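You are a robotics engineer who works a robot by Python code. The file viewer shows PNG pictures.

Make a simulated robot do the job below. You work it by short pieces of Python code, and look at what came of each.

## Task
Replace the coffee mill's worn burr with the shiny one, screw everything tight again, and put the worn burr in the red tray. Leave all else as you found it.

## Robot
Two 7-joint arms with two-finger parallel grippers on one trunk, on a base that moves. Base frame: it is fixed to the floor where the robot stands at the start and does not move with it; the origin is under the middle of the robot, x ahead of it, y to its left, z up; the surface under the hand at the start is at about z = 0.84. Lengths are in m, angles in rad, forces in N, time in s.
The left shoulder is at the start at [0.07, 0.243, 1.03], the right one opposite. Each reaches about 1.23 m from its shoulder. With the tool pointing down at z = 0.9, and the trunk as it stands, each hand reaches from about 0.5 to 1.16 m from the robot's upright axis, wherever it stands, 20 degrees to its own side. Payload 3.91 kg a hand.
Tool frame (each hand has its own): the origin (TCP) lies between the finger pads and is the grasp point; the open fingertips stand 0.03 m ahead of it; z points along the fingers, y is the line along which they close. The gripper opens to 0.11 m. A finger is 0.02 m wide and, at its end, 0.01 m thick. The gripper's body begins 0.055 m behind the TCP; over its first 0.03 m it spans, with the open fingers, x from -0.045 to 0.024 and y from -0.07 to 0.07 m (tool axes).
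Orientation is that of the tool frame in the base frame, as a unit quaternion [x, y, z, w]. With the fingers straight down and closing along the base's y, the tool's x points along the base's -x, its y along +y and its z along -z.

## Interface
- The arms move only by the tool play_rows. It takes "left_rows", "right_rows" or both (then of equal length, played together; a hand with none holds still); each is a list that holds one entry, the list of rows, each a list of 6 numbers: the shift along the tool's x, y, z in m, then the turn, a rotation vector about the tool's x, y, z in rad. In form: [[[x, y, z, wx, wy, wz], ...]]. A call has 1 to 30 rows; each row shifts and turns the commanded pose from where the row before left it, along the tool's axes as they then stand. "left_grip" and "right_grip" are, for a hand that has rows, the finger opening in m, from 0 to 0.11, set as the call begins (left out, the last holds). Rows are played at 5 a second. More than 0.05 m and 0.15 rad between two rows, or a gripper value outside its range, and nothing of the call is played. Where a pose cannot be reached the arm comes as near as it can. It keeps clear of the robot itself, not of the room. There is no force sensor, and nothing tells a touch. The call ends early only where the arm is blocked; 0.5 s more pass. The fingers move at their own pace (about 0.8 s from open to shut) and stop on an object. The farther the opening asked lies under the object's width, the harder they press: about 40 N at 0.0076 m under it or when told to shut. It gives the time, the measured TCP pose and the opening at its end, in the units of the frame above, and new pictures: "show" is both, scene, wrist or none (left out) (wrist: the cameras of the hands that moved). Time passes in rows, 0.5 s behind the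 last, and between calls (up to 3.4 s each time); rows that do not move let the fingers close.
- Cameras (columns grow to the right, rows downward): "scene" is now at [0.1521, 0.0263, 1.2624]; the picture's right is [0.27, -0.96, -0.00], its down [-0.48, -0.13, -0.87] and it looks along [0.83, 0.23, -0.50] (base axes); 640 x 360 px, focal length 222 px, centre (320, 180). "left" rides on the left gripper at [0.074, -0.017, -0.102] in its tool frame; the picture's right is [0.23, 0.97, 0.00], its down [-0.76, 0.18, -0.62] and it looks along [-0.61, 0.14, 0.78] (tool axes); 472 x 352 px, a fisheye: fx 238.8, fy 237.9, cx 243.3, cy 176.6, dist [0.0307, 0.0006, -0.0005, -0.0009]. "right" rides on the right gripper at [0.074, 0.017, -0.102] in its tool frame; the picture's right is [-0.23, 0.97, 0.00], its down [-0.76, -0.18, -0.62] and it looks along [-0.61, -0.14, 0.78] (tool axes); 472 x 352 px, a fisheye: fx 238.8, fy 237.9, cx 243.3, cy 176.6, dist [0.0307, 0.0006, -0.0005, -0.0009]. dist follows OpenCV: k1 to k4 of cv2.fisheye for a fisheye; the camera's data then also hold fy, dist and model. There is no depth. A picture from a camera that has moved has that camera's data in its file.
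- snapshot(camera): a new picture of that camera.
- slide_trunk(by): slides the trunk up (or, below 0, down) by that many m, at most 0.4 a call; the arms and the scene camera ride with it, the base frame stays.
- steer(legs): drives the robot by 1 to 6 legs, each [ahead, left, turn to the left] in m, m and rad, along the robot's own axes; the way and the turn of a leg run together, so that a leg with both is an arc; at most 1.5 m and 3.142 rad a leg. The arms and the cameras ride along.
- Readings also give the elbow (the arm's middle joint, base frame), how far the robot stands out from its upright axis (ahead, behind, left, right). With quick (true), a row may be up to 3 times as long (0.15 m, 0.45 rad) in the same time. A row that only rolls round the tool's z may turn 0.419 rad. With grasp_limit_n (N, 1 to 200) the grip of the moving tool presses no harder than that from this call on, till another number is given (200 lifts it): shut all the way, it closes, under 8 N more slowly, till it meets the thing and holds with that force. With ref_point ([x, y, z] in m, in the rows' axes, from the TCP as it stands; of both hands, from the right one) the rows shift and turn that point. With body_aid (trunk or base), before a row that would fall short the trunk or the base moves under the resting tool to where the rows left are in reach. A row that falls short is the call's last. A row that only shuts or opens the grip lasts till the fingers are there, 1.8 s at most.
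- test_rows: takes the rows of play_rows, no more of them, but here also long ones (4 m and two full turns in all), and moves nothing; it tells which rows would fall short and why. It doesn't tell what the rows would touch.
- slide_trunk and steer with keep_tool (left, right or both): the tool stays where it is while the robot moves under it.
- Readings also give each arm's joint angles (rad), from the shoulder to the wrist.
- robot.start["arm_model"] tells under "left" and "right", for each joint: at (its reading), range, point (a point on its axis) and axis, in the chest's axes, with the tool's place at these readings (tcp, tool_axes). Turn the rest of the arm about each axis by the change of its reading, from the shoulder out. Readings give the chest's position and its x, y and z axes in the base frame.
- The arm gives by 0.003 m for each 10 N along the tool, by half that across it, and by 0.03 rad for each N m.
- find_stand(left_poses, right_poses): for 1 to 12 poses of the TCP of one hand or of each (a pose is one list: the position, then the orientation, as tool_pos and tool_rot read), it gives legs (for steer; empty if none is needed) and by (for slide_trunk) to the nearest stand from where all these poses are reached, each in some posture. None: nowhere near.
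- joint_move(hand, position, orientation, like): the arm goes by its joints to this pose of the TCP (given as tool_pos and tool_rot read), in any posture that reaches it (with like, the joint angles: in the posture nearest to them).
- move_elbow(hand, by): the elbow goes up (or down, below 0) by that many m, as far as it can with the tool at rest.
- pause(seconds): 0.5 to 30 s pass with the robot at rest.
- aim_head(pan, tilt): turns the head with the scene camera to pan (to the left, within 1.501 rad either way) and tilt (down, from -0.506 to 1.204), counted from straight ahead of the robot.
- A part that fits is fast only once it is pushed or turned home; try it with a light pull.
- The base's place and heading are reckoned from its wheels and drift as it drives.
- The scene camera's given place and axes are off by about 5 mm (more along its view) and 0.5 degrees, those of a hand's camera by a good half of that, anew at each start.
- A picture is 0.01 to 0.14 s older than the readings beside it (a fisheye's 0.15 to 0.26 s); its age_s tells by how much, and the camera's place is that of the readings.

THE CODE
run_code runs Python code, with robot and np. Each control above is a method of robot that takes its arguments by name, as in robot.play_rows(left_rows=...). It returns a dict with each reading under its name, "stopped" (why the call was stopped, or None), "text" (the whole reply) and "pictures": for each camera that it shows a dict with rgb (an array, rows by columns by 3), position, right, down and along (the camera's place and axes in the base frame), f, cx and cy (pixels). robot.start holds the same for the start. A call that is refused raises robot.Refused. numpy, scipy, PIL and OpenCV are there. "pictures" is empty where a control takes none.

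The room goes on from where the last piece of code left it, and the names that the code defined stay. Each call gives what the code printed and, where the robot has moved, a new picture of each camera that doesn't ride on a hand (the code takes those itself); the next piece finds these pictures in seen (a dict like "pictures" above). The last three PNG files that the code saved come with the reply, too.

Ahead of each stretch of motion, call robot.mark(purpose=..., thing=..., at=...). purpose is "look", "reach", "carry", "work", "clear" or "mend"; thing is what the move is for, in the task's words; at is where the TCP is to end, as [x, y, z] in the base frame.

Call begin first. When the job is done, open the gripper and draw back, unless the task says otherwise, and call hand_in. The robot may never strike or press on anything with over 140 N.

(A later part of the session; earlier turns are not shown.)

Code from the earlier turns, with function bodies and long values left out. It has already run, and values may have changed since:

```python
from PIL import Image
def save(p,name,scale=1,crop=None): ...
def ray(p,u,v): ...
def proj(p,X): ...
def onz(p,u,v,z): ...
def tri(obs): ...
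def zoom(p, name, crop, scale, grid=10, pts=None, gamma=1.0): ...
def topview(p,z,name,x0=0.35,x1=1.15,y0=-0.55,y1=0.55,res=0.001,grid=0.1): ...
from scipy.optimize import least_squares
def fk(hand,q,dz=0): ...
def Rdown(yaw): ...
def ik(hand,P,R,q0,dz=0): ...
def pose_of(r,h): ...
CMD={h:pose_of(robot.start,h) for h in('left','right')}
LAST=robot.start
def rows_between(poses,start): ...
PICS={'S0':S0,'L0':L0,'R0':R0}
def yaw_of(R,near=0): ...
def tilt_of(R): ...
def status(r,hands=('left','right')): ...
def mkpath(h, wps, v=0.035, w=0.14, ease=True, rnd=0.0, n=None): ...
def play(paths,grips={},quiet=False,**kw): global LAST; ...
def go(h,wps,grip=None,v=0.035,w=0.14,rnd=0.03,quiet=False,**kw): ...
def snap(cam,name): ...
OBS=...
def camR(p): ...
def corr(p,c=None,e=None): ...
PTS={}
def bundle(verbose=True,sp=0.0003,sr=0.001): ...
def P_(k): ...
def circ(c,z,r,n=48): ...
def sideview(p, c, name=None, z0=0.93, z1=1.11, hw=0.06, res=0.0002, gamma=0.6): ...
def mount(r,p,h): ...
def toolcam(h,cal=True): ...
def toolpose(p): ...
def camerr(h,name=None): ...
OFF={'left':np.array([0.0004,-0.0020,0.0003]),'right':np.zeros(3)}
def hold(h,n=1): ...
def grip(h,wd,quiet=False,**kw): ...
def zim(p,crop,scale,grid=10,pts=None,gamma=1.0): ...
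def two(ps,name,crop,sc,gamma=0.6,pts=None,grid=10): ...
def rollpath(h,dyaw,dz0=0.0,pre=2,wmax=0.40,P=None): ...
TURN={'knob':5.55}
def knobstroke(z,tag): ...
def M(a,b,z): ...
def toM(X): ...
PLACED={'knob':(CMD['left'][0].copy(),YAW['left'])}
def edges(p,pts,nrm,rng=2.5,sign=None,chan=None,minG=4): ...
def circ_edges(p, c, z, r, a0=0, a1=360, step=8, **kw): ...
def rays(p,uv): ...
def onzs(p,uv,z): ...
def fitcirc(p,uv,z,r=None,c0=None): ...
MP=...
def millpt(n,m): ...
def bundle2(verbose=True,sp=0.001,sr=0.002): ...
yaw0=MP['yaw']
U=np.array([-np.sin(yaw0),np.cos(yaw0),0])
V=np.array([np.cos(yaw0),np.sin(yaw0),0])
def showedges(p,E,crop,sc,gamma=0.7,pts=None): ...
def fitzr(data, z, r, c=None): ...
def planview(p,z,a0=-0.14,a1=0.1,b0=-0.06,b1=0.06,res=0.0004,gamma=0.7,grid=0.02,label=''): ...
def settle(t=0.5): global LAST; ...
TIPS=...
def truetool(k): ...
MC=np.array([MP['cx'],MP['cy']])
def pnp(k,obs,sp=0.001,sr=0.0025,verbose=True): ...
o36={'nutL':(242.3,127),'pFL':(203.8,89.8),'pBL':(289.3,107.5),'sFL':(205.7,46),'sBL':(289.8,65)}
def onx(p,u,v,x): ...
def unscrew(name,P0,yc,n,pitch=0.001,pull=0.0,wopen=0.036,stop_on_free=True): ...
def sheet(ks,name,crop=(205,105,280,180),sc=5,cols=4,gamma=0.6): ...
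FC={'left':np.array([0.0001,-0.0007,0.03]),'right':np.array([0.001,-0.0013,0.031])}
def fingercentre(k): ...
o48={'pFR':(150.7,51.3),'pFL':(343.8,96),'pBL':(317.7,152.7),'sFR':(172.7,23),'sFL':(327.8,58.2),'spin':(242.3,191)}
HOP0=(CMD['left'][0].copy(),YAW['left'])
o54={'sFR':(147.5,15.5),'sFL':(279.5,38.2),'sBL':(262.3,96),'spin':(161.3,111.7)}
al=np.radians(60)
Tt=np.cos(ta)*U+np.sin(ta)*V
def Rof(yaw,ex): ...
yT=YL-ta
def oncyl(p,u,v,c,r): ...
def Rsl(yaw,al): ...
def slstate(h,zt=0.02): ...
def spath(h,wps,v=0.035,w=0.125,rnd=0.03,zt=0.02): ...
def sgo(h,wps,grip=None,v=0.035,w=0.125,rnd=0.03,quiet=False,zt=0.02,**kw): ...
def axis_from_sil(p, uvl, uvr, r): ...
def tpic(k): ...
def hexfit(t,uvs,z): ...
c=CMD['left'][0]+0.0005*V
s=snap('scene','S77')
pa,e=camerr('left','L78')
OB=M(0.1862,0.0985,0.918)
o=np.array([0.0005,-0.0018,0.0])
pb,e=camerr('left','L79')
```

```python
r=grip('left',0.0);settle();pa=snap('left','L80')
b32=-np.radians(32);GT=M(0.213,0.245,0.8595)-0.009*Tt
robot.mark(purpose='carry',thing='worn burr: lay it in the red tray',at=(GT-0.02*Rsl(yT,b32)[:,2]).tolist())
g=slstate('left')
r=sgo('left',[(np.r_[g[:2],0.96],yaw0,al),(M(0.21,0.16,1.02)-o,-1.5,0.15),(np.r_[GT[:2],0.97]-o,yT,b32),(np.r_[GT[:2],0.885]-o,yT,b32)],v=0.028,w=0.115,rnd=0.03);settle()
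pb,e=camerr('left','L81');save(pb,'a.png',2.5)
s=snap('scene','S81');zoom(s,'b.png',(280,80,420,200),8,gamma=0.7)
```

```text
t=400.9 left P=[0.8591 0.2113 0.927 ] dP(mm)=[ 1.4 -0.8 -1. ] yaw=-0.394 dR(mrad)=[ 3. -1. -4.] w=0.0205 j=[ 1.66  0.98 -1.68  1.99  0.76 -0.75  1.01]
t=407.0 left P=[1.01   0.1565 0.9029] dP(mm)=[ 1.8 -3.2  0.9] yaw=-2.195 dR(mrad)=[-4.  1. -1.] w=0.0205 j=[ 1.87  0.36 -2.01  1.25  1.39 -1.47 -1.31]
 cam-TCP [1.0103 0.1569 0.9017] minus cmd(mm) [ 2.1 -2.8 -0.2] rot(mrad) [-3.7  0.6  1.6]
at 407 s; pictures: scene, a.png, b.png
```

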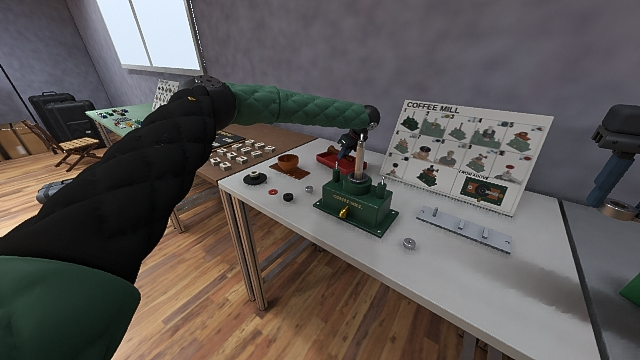

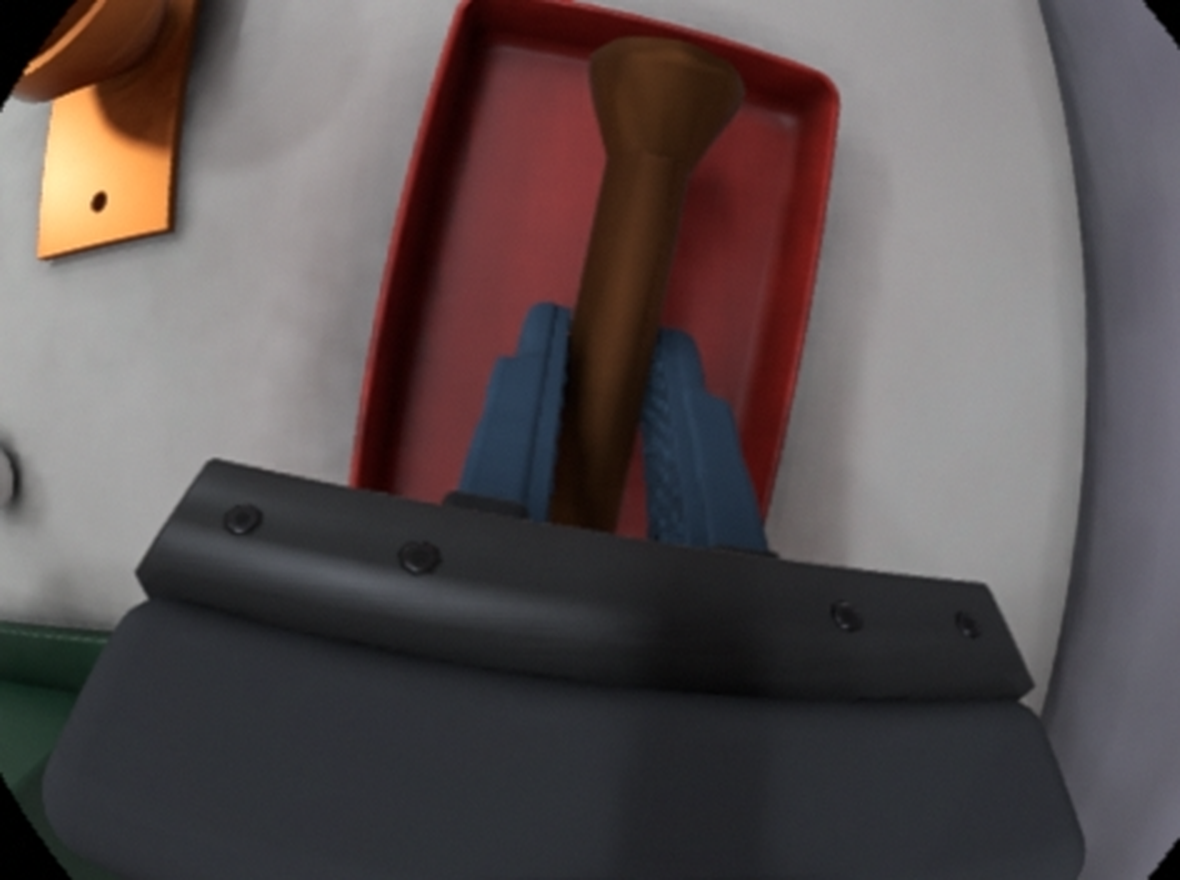

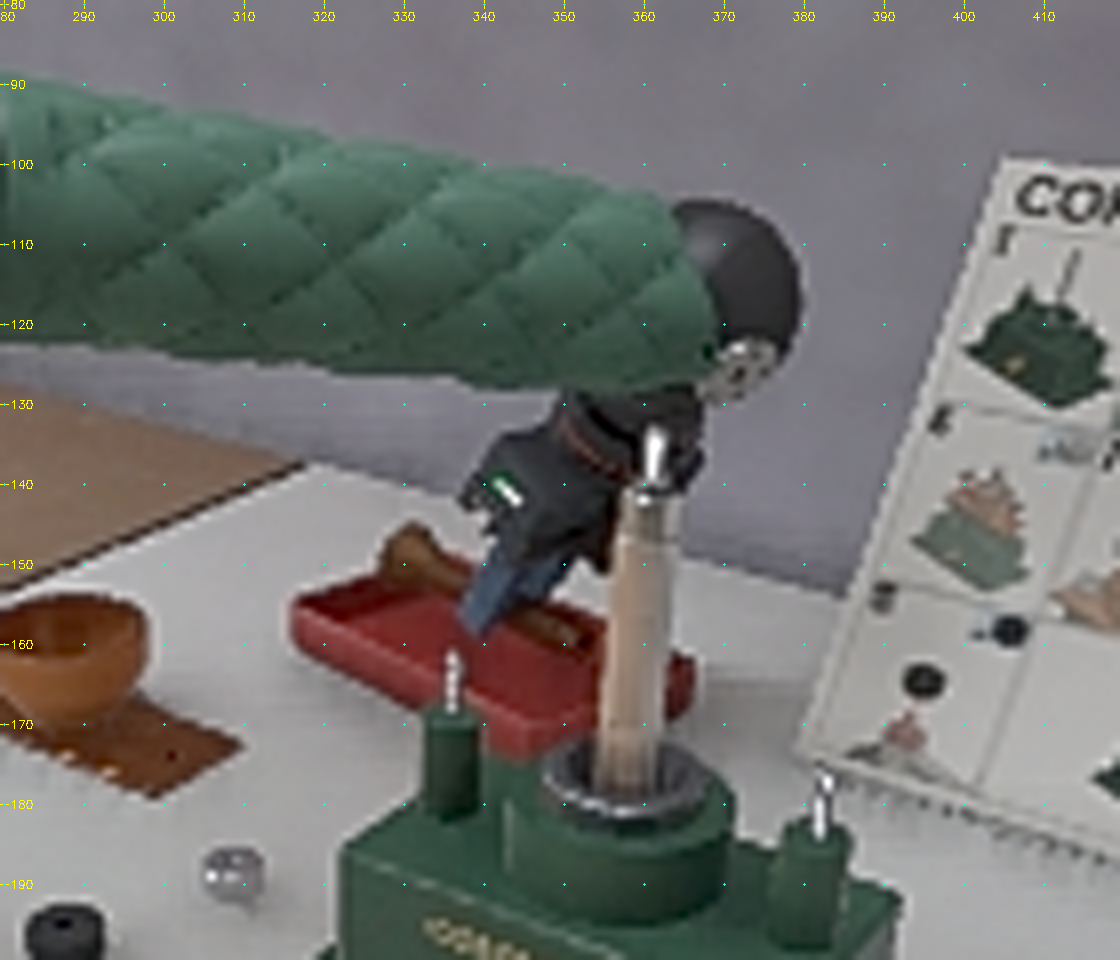

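```python
print('cone end',(onz(P_('L81'),265,25,0.888)-M(0.213,0.245,0))@Tt,'tray end',(onz(P_('L81'),262,8,0.868)-M(0.213,0.245,0))@Tt)
r=sgo('left',[(GT-o,yT,b32)],v=0.007);settle()
pa,e=camerr('left','L82')
r=grip('left',0.042);settle();pb=snap('left','L83')
two([pa,pb],'a.png',(130,0,370,215),3,gamma=0.7,grid=0)
hp=PLACED['hopper'][0]
robot.mark(purpose='reach',thing='orange hopper',at=(hp+OFF['left']).tolist())
g=slstate('left')
r=sgo('left',[(np.r_[g[:2],0.93],yT,b32)],v=0.03,quiet=True)
r=sgo('left',[(M(0.28,0.17,0.99),-1.4,b32*0.4),(np.r_[hp[:2],0.975],yaw0,0.0),(np.r_[hp[:2],0.925],yaw0,0.0)],v=0.03,w=0.125,rnd=0.03,grip=0.106);settle()
p,e=camerr('left','L84');save(p,'b.png',2.5)
```

```text
cone end 0.07150030086487215 tray end 0.09775539399347406
t=409.0 left P=[1.0101 0.1571 0.8762] dP(mm)=[ 1.9 -2.6 -0.3] yaw=-2.194 dR(mrad)=[ 8. -5.  2.] w=0.0205 j=[ 1.84  0.36 -2.02  1.25  1.37 -1.45 -1.29]
 cam-TCP [1.0103 0.1571 0.8769] minus cmd(mm) [ 2.1 -2.6  0.4] rot(mrad) [ 7.2 -3.4  1.9]
t=410.3 left P=[1.0098 0.1562 0.8752] dP(mm)=[ 1.6 -3.5 -1.3] yaw=-2.191 dR(mrad)=[-1. -6.  1.] w=0.0425 j=[ 1.84  0.36 -2.02  1.26  1.37 -1.44 -1.29]
t=416.9 left P=[0.9108 0.3652 0.9442] dP(mm)=[ 2.  -3.  -0.8] yaw=-0.389 dR(mrad)=[ 2.  2. -5.] w=0.1065 j=[ 1.9   0.78 -1.89  1.39  1.81 -1.53  0.17]
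 cam-TCP [0.9096 0.3658 0.9446] minus cmd(mm) [ 0.8 -2.4 -0.4] rot(mrad) [ 0.3  2.5 -2.9]
at 417 s; pictures: scene, a.png, b.png
```

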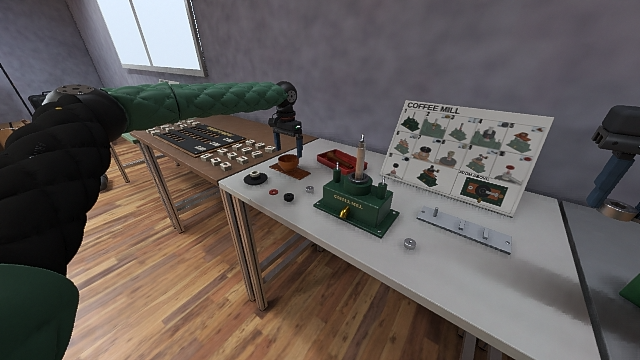

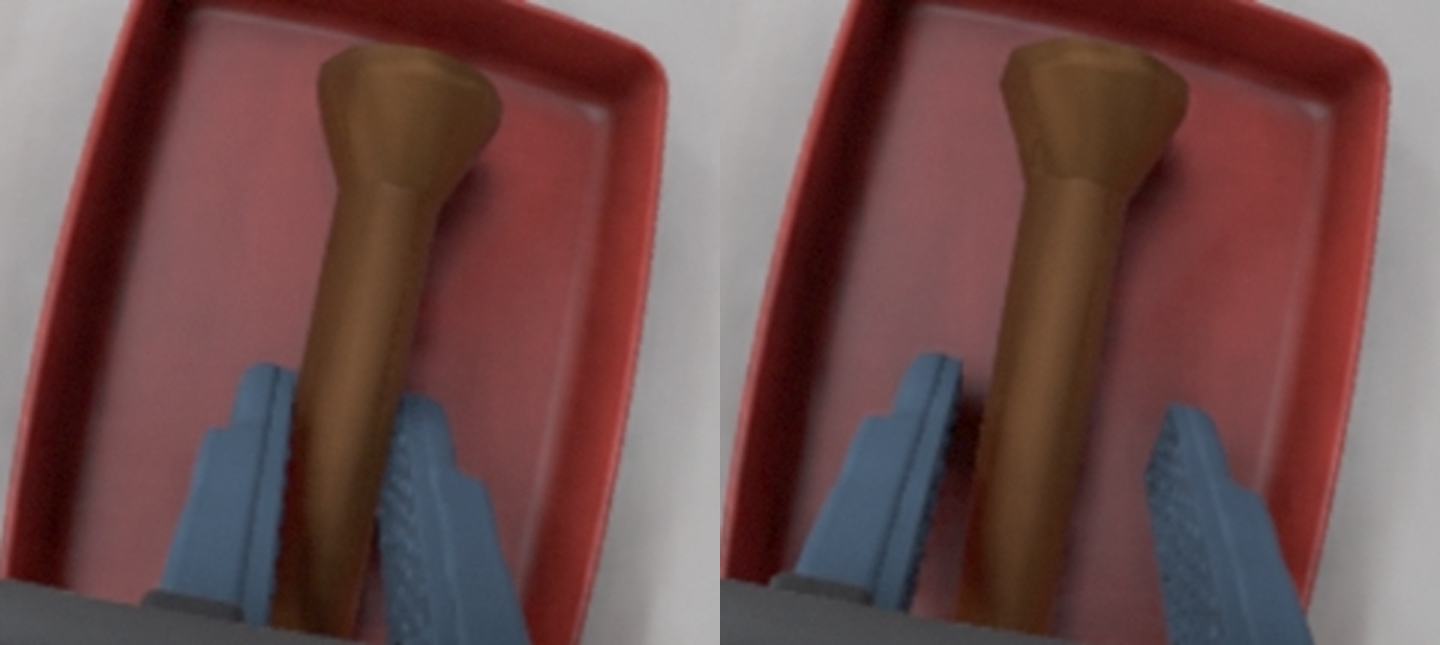

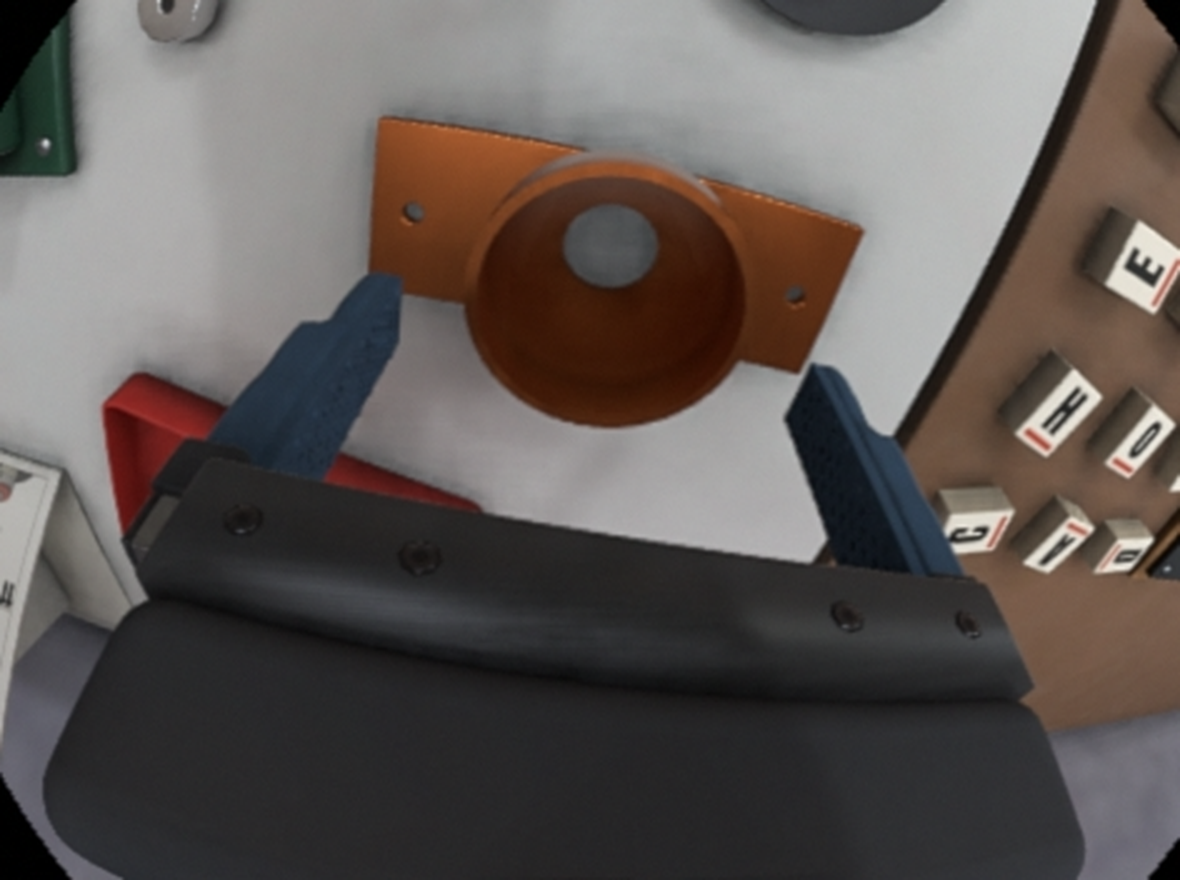

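```python
r=go('left',[(hp+[0,0,0.001],yaw0)],v=0.012,quiet=True)
r=grip('left',0.0);settle();pa=snap('left','L85')
robot.mark(purpose='carry',thing='orange hopper: put it back on its studs',at=M(0,0,1.031).tolist())
h0=HOP0[0]
r=go('left',[(hp+[0,0,0.1],yaw0),(np.r_[M(0.27,0.055,0)[:2],1.178],yaw0),(np.r_[h0[:2],1.178],yaw0),(np.r_[h0[:2],1.165],yaw0)],v=0.03,rnd=0.1);settle()
pb,e=camerr('left','L86');two([PICS['L51'],pb],'a.png',(120,0,370,210),3,gamma=0.7,grid=20)
```

```text
t=420.8 left P=[0.9115 0.3646 0.9104] dP(mm)=[ 2.7 -3.6 -1.6] yaw=-0.389 dR(mrad)=[ 2.  2. -5.] w=0.0847 j=[ 1.87  0.79 -1.91  1.4   1.8  -1.49  0.18]
t=425.8 left P=[0.7153 0.0671 1.1651] dP(mm)=[ 0.5 -3.   0.1] yaw=-0.389 dR(mrad)=[ 2.  2. -5.] w=0.0847 j=[ 2.19  0.57 -1.75  1.72  2.1  -1.65  0.74]
 cam-TCP [0.7148 0.067  1.1644] minus cmd(mm) [ 0.  -3.2 -0.6] rot(mrad) [-0.1  2.7 -5. ]
at 426 s; pictures: scene, a.png
```

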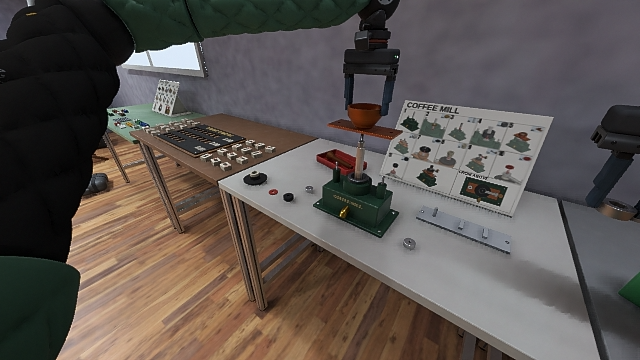

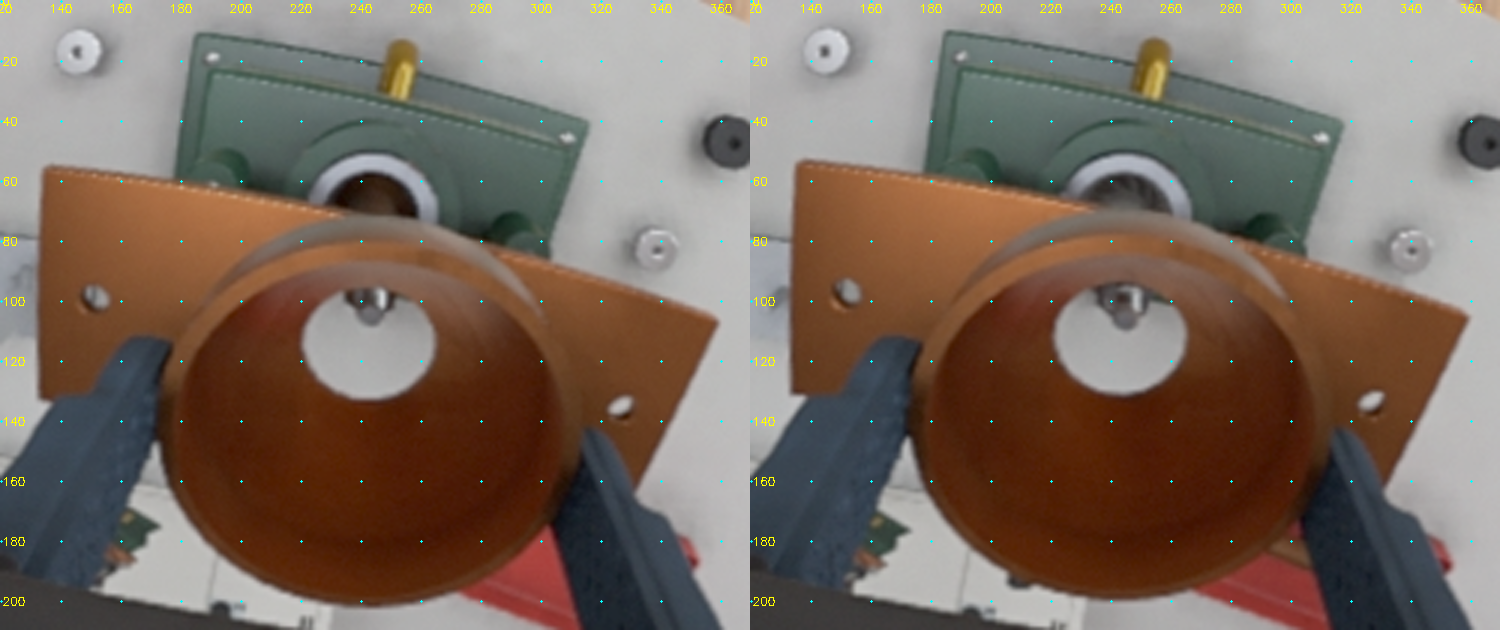

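```python
c=np.r_[h0[:2],1.059]+0.0008*V+0.0005*U
r=go('left',[(c,yaw0)],v=0.018);settle()
pb,e=camerr('left','L87')
Image.fromarray(np.vstack([np.hstack([zim(PICS[k],(135,80,170,115),14,gamma=0.8,grid=5),zim(PICS[k],(310,118,345,153),14,gamma=0.8,grid=5)]) for k in('L50','L87')])).save('a.png')
zoom(pb,'b.png',(125,5,370,210),6,gamma=0.7)
```

```text
t=429.0 left P=[0.7182 0.0684 1.0569] dP(mm)=[ 2.5 -1.9 -2.1] yaw=-0.389 dR(mrad)=[ 3.  4. -5.] w=0.0847 j=[ 2.09  0.6  -1.81  1.82  2.   -1.53  0.78]
 cam-TCP [0.7161 0.0683 1.0575] minus cmd(mm) [ 0.4 -2.  -1.5] rot(mrad) [ 0.4  3.9 -5.9]
at 430 s; pictures: scene, a.png, b.png
```

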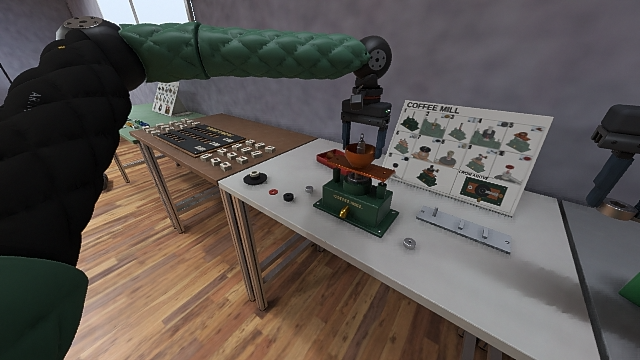

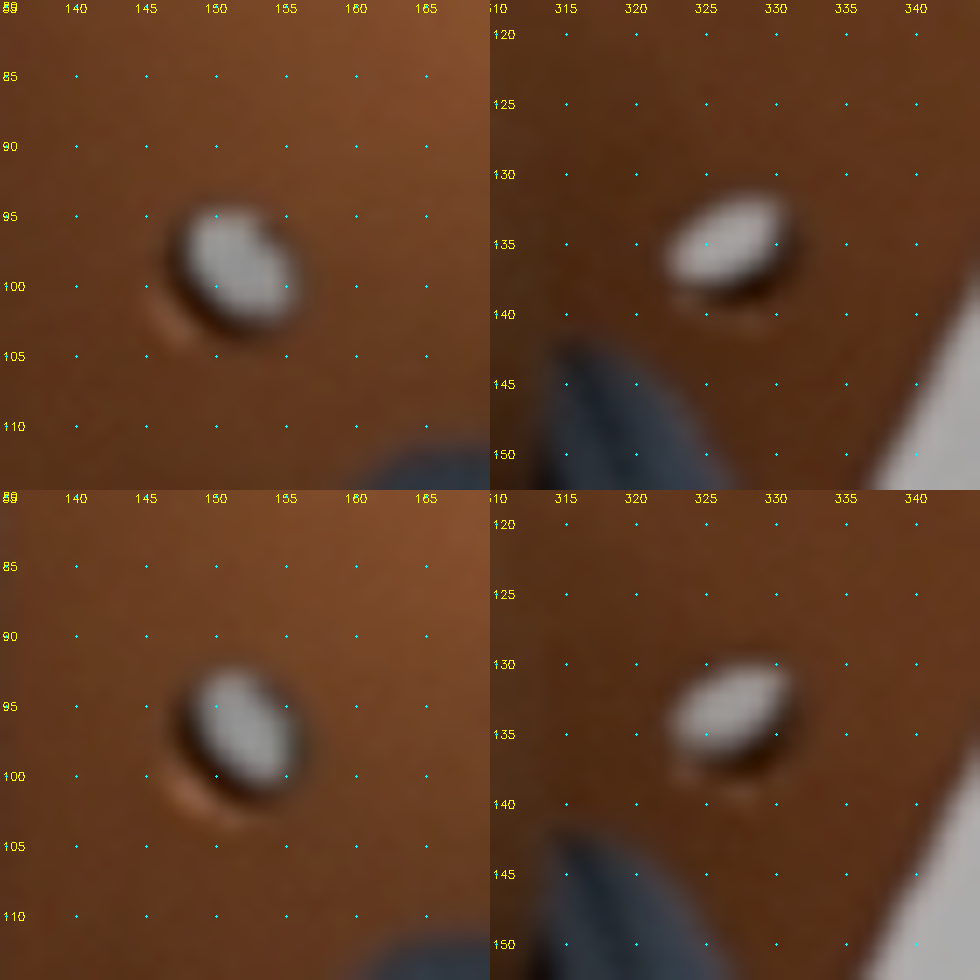

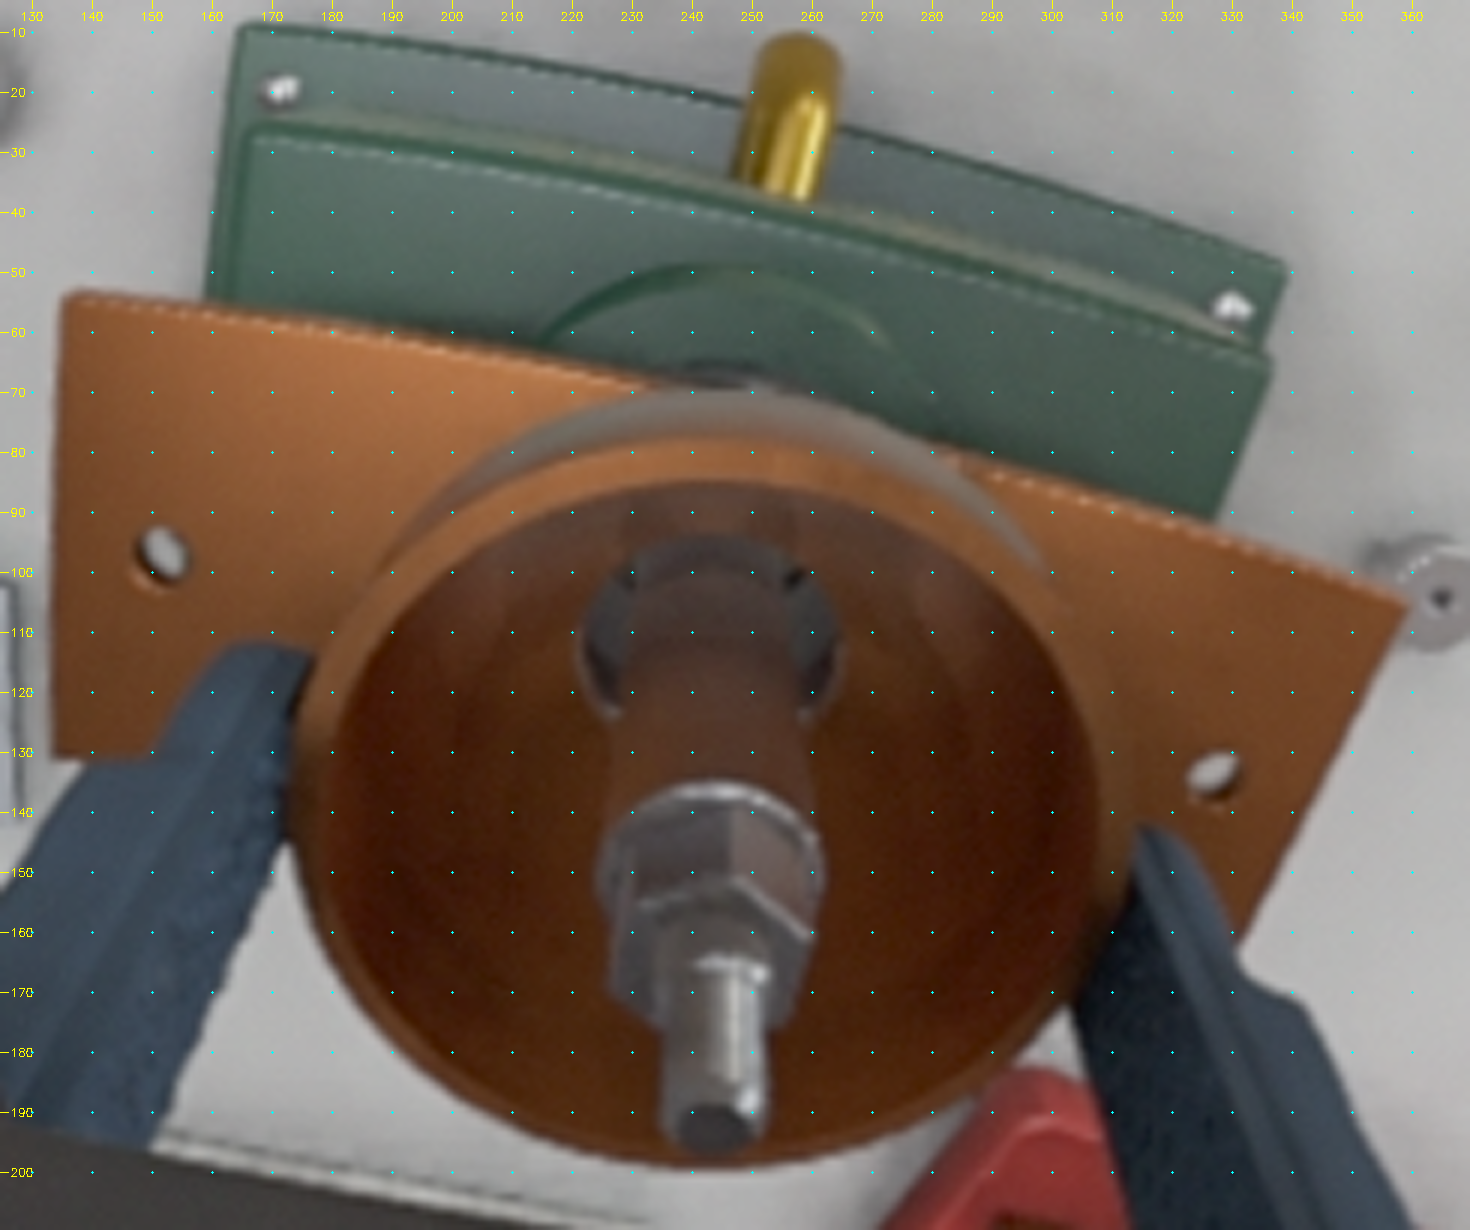

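```python
OBS['spin'].update({'L48':(242.2,191.3),'L54':(161.3,111.7),'L87':(244.3,193.6)})
for n,uv in o48.items():OBS[n]['L48']=uv
for n,uv in o54.items():OBS[n]['L54']=uv
for n,uv in o36.items():OBS[n]['L36']=uv
OBS['sFR']['L87']=(171.2,20);OBS['sFL']['L87']=(330,55.7)
for k in('L3',):
    for n in OBS:
        if k in OBS[n] and len(OBS[n])>2:del OBS[n][k]
bundle2(False)
MCn=np.array([MP['cx'],MP['cy']]);print(MCn-MC,MP['yaw']-yaw0)
def platefit(k,obs):
    p=P_(k);loc={'hR':(-MP['A'],0),'hL':(MP['A'],0),'FR':(-MP['pa'],-MP['pb']),'FL':(MP['pa'],-MP['pb']),'BR':(-MP['pa'],MP['pb'])}
    def X(x,n):
        u=np.array([-np.sin(x[3]),np.cos(x[3]),0]);v=np.array([np.cos(x[3]),np.sin(x[3]),0]);return x[:3]+loc[n][0]*u+loc[n][1]*v
    s=least_squares(lambda x:np.ravel([proj(p,X(x,n))-uv for n,uv in obs.items()]),np.r_[MC,0.99,yaw0],x_scale=1e-3)
    print('res',np.round(s.fun,1),'z',s.x[2],'dyaw',s.x[3]-MP['yaw'])
    for n,m in(('hR','nutR'),('hL','nutL')):
        d=X(s.x,n)-PTS[m];print(n,'minus stud (a,b) mm',np.round([d@U*1e3,d@V*1e3],1))
    return s.x
platefit('L87',{'hR':(151.7,97.4),'hL':(326.9,134.3),'FR':(135.3,53.5),'FL':(359.8,105),'BR':(133.2,130.8)});print(truetool('L87')[0])
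```

```text
left [ 0.9 -0.7  0.3  2.3 -2.2 -2.3] +- [0.5 1.2 1.5 1.6 1.8 2.1]
right [-0.7  0.4 -1.9  4.6 -2.5 -0.8] +- [0.9 1.3 1.6 2.4 2.3 2.4]
scene [ 0.1  0.9  7.4 -0.6  3.9 -2.5] +- [2.8 3.4 2.8 5.2 4.7 3.5]
cx 0.7132 0.45; cy 0.068 0.43; yaw -0.3854 2.68; A 0.0721 0.27; zn 0.979 1.98; pa 0.0883 0.31; pb 0.0328 0.15; zp 0.9615 1.99; sa 0.1033 0.39; sb 0.0503 0.24; zs 0.8458 2.27; zk 1.0816 1.91; zt 1.0788 1.87; 
[-0.     -0.0001] -0.00148783491320581
res [ 0.4 -0.1  0.4 -0.  -0.5  0.2 -0.3  0.1 -0.  -0.3] z 0.9872033368024954 dyaw -0.006575637984657157
hR minus stud (a,b) mm [-0.5  0.6]
hL minus stud (a,b) mm [-0.5  1.5]
[0.7154 0.0672 1.0555]
at 430 s; pictures: none, as the robot has not moved
```

```python
tc=toolcam('left');tr=toolcam('right')
for w,a,b,c_ in TIPS:print(w,[np.round(onz(tc,*uv,0.03)[:2]*1e3,1) for uv in(a,b,c_)])
print([np.round(onz(tr,*uv,0.03)[:2]*1e3,1) for uv in((283.7,118.7),(196.5,138),(205,160))])
c=CMD['left'][0]+0.0005*U-0.001*V;y=yaw0+0.005
r=go('left',[(np.r_[c[:2],1.057],y),(np.r_[c[:2],1.047],y)],v=0.003,rnd=0.0005);settle()
pa,e=camerr('left','L88')
dz=pose_of(LAST,'left')[0][2]-1.047
if dz<0.001:
    r=go('left',[(np.r_[c[:2],1.0305],y)],v=0.005);settle()
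pb,e=camerr('left','L89');two([pa,pb],'a.png',(120,40,370,210),3,gamma=0.7,grid=20)
s=snap('scene','S89');zoom(s,'b.png',(315,115,405,205),11,gamma=0.6)
```

```text
0.11 [array([  9.3, -56.3]), array([ 8.5, 54.9]), array([-9.8, 55.1])]
0.07 [array([  9.1, -36.7]), array([ 8.8, 34.9]), array([-8.8, 35. ])]
0.0501 [array([  9.1, -26.6]), array([ 9. , 25.2]), array([-9.1, 25.3])]
[array([10.2, 27.2]), array([  9.6, -29.6]), array([ -8.2, -29.6])]
t=430.9 left P=[0.716  0.0687 1.0467] dP(mm)=[ 1.  -2.4 -0.3] yaw=-0.382 dR(mrad)=[ 4.  1. -3.] w=0.0847 j=[ 2.08  0.6  -1.81  1.83  1.98 -1.52  0.79]
 cam-TCP [0.7144 0.0688 1.0454] minus cmd(mm) [-0.6 -2.3 -1.6] rot(mrad) [ 2.2  1.8 -1.3]
t=432.7 left P=[0.716  0.0688 1.0311] dP(mm)=[ 1.  -2.3  0.6] yaw=-0.382 dR(mrad)=[ 2.  2. -3.] w=0.0847 j=[ 2.07  0.6  -1.83  1.84  1.97 -1.5   0.8 ]
 cam-TCP [0.7148 0.0692 1.0302] minus cmd(mm) [-0.1 -2.  -0.3] rot(mrad) [-1.   3.  -1.8]
at 433 s; pictures: scene, a.png, b.png
```

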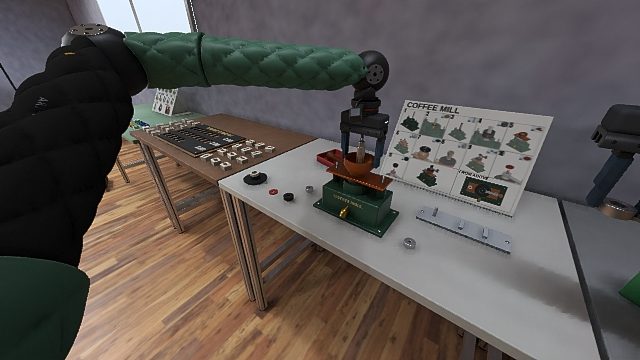

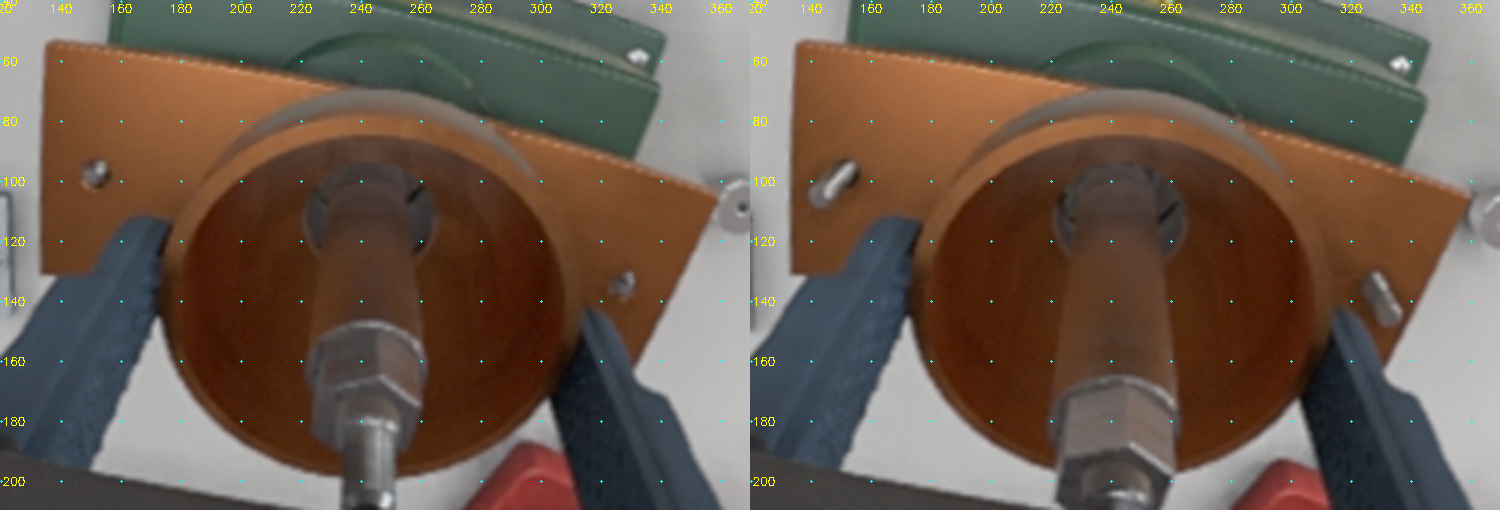

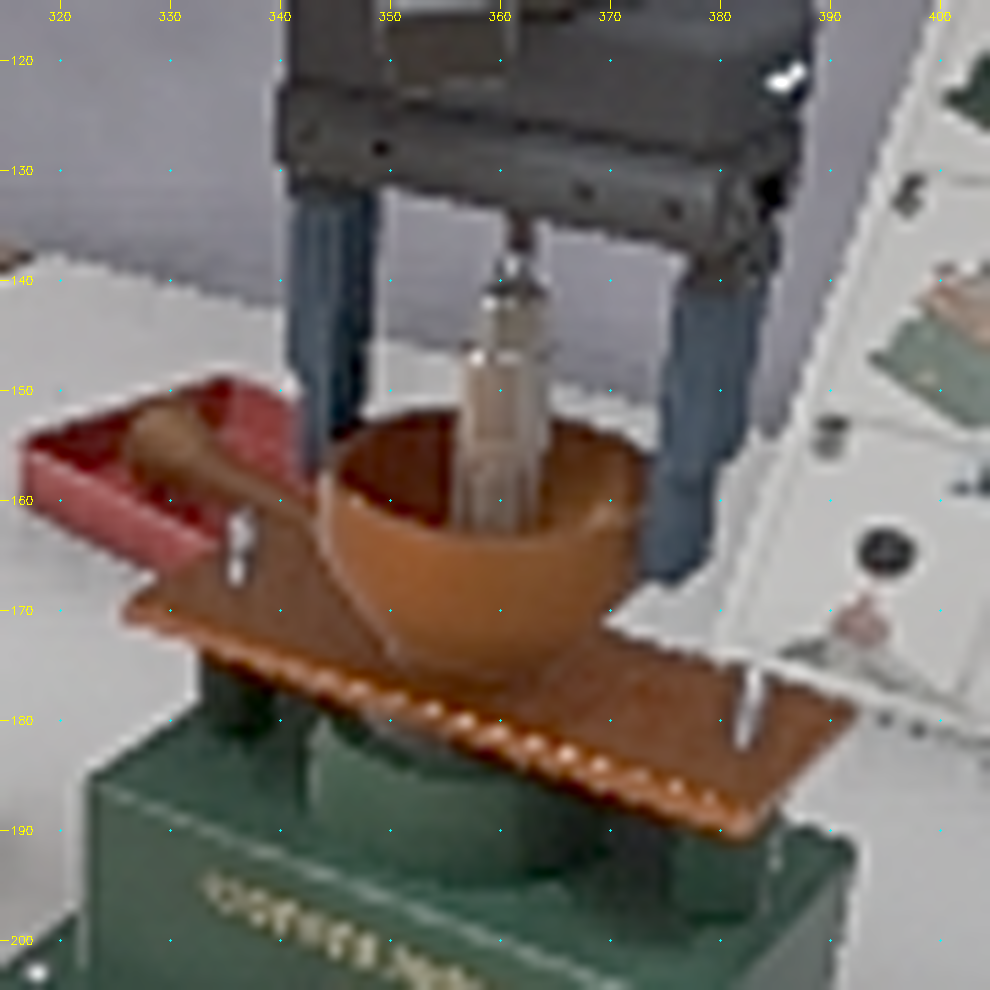

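```python
FC['left']=np.array([0.0,-0.0007,0.03]);FC['right']=np.array([0.0008,-0.0012,0.03])
r=grip('left',0.106,quiet=True)
npos,ny=PLACED['nutR'];o=OFF['left']
robot.mark(purpose='reach',thing='right thumb nut',at=(npos+o).tolist())
r=go('left',[(np.r_[c[:2],1.065],yaw0)],v=0.025);settle()
p=snap('left','L90');two([PICS['L48'],p],'a.png',(130,10,360,200),3.3,gamma=0.7,grid=20)
r=go('left',[(np.r_[c[:2],1.13],yaw0),(M(-0.165,-0.04,1.13)-o,0.0),(npos+[0,0,0.1],ny),(npos+[0,0,0.025],ny)],v=0.04,rnd=0.05,grip=0.046);settle()
p,e=camerr('left','L91');zoom(p,'b.png',(190,85,295,175),8,gamma=0.8)
```

```text
t=435.2 left P=[0.7169 0.0688 1.0632] dP(mm)=[ 1.9 -2.3 -1.8] yaw=-0.382 dR(mrad)=[4. 1. 2.] w=0.1064 j=[ 2.1   0.6  -1.81  1.82  2.   -1.54  0.78]
t=438.7 left P=[ 0.6046 -0.0824  0.8983] dP(mm)=[ 0.7 -2.7 -1.4] yaw=0.401 dR(mrad)=[-2. -2. -1.] w=0.0457 j=[ 2.1   0.32 -2.    2.02  1.94 -1.15  1.91]
 cam-TCP [ 0.6018 -0.0836  0.8984] minus cmd(mm) [-2.  -3.9 -1.3] rot(mrad) [-2.6 -2.2 -0.6]
at 439 s; pictures: scene, a.png, b.png
```

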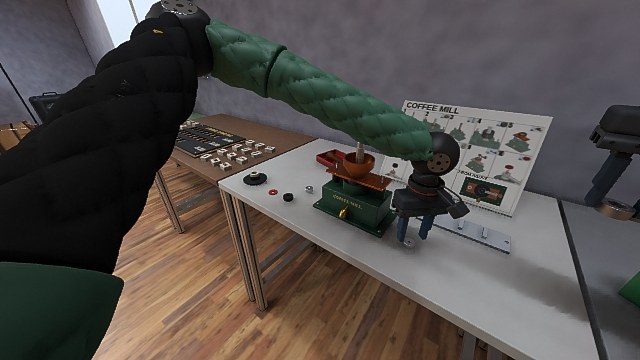

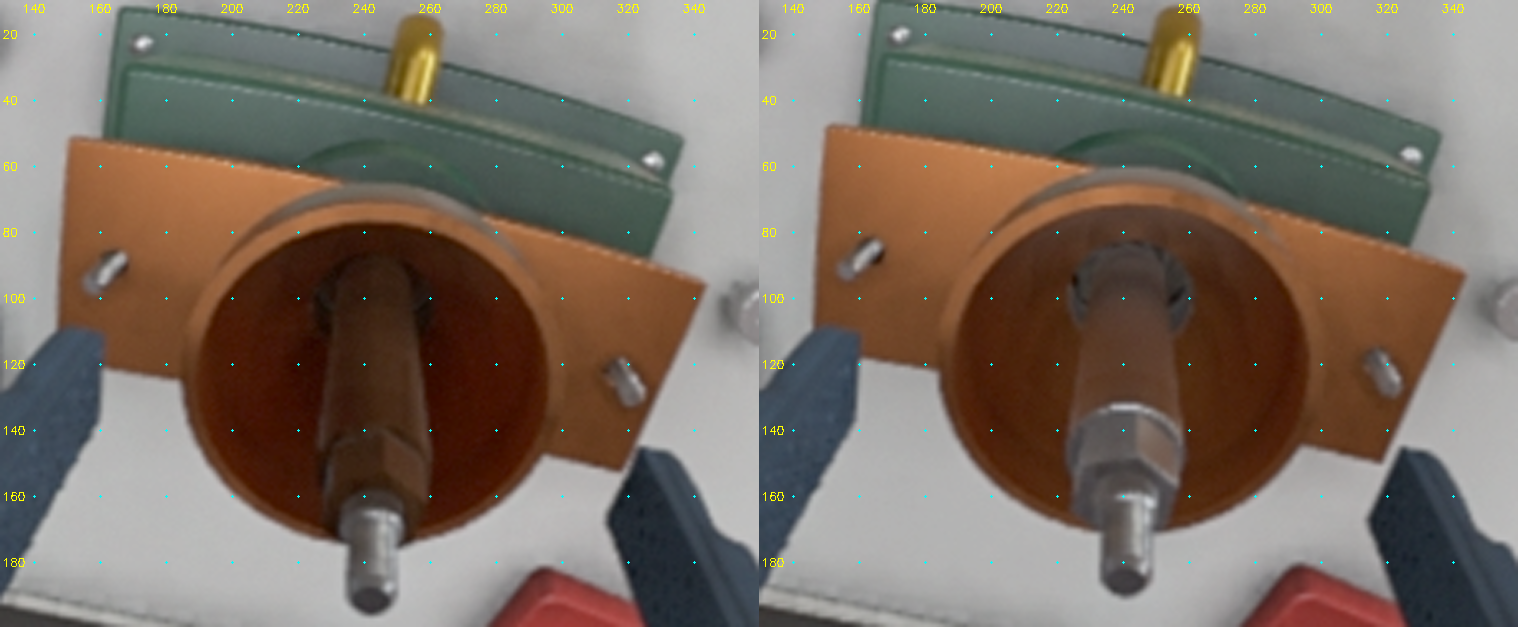

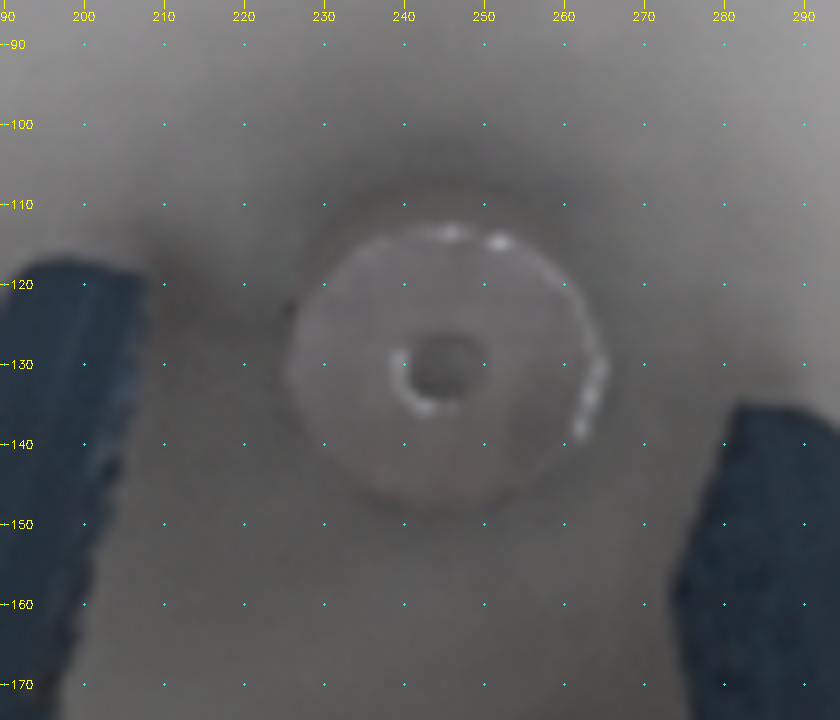

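```python
import inspect
print([k for k in PICS.keys()])
two([PICS['L42'],PICS['L43'],PICS['L91']],'a.png',(170,70,320,220),4)
Image.fromarray(PICS['L91']['rgb']).resize((944,704)).save('b.png')
p=snap('scene','S_now');Image.fromarray(p['rgb']).resize((1280,720)).save('c.png')
print(TURN)
```

```text
['S0', 'L0', 'R0', 'L1', 'L2', 'L3', 'S3', 'tmp', 'L4', 'L5', 'L6', 'L7', 'S7', 'L8', 'L9', 'L10', 'L11', 'S11', 'L12', 'L13', 'S13', 'L14a', 'L14b', 'S14', 'L15', 'L16', 'S16', 'L17', 'L18', 'L19', 'L20', 'S20', 'L21', 'S21', 'L22', 'S22', 'L23', 'S23', 'L24', 'R24', 'L25', 'L26', 'R26', 'S26', 'R27', 'S27', 'R28', 'S28', 'L29', 'R29', 'L30', 'L31', 'S31', 'S32', 'L33', 'S33', 'L34', 'L35', 'L36', 'S36', 'L37', 'S37', 'L38', 'S38', 'nutL_2', 'nutL_3', 'nutL_4', 'nutL_5', 'nutL_6', 'nutL_7', 'nutL_8', 'nutL_9', 'nutL_10', 'nutL_11', 'nutL_12', 'nutL_13', 'nutL_14', 'nutL_15', 'nutL_16', 'nutL_17', 'L39', 'L40', 'L41', 'L42', 'L43', 'L44', 'S44', 'nutR_2', 'nutR_3', 'nutR_4', 'nutR_5', 'nutR_6', 'nutR_7', 'nutR_8', 'nutR_9', 'nutR_10', 'nutR_11', 'nutR_12', 'nutR_13', 'nutR_14', 'nutR_15', 'nutR_16', 'nutR_17', 'R45', 'L46', 'L47', 'L48', 'L49', 'L50', 'S50', 'L51', 'S51', 'L52', 'L53', 'L54', 'L55', 'S55', 'L56', 'L57', 'S57', 'L58', 'S58', 'L59', 'S59', 'L60', 'L61', 'S61', 'L62', 'L63', 'S63', 'L64', 'L65', 'L66', 'S66', 'L67', 'S67', 'L68', 'L69', 'L70', 'L71', 'L72', 'S72', 'L73', 'S73', 'L74', 'L75', 'S75', 'L76', 'L77', 'S77', 'L78', 'L79', 'L80', 'L81', 'S81', 'L82', 'L83', 'L84', 'L85', 'L86', 'L87', 'L88', 'L89', 'S89', 'L90', 'L91']
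{'knob': 26.494, 'nutL': 26.583537555513253, 'nutR': 26.67353755551325}
at 439 s; pictures: a.png, b.png, c.png
```

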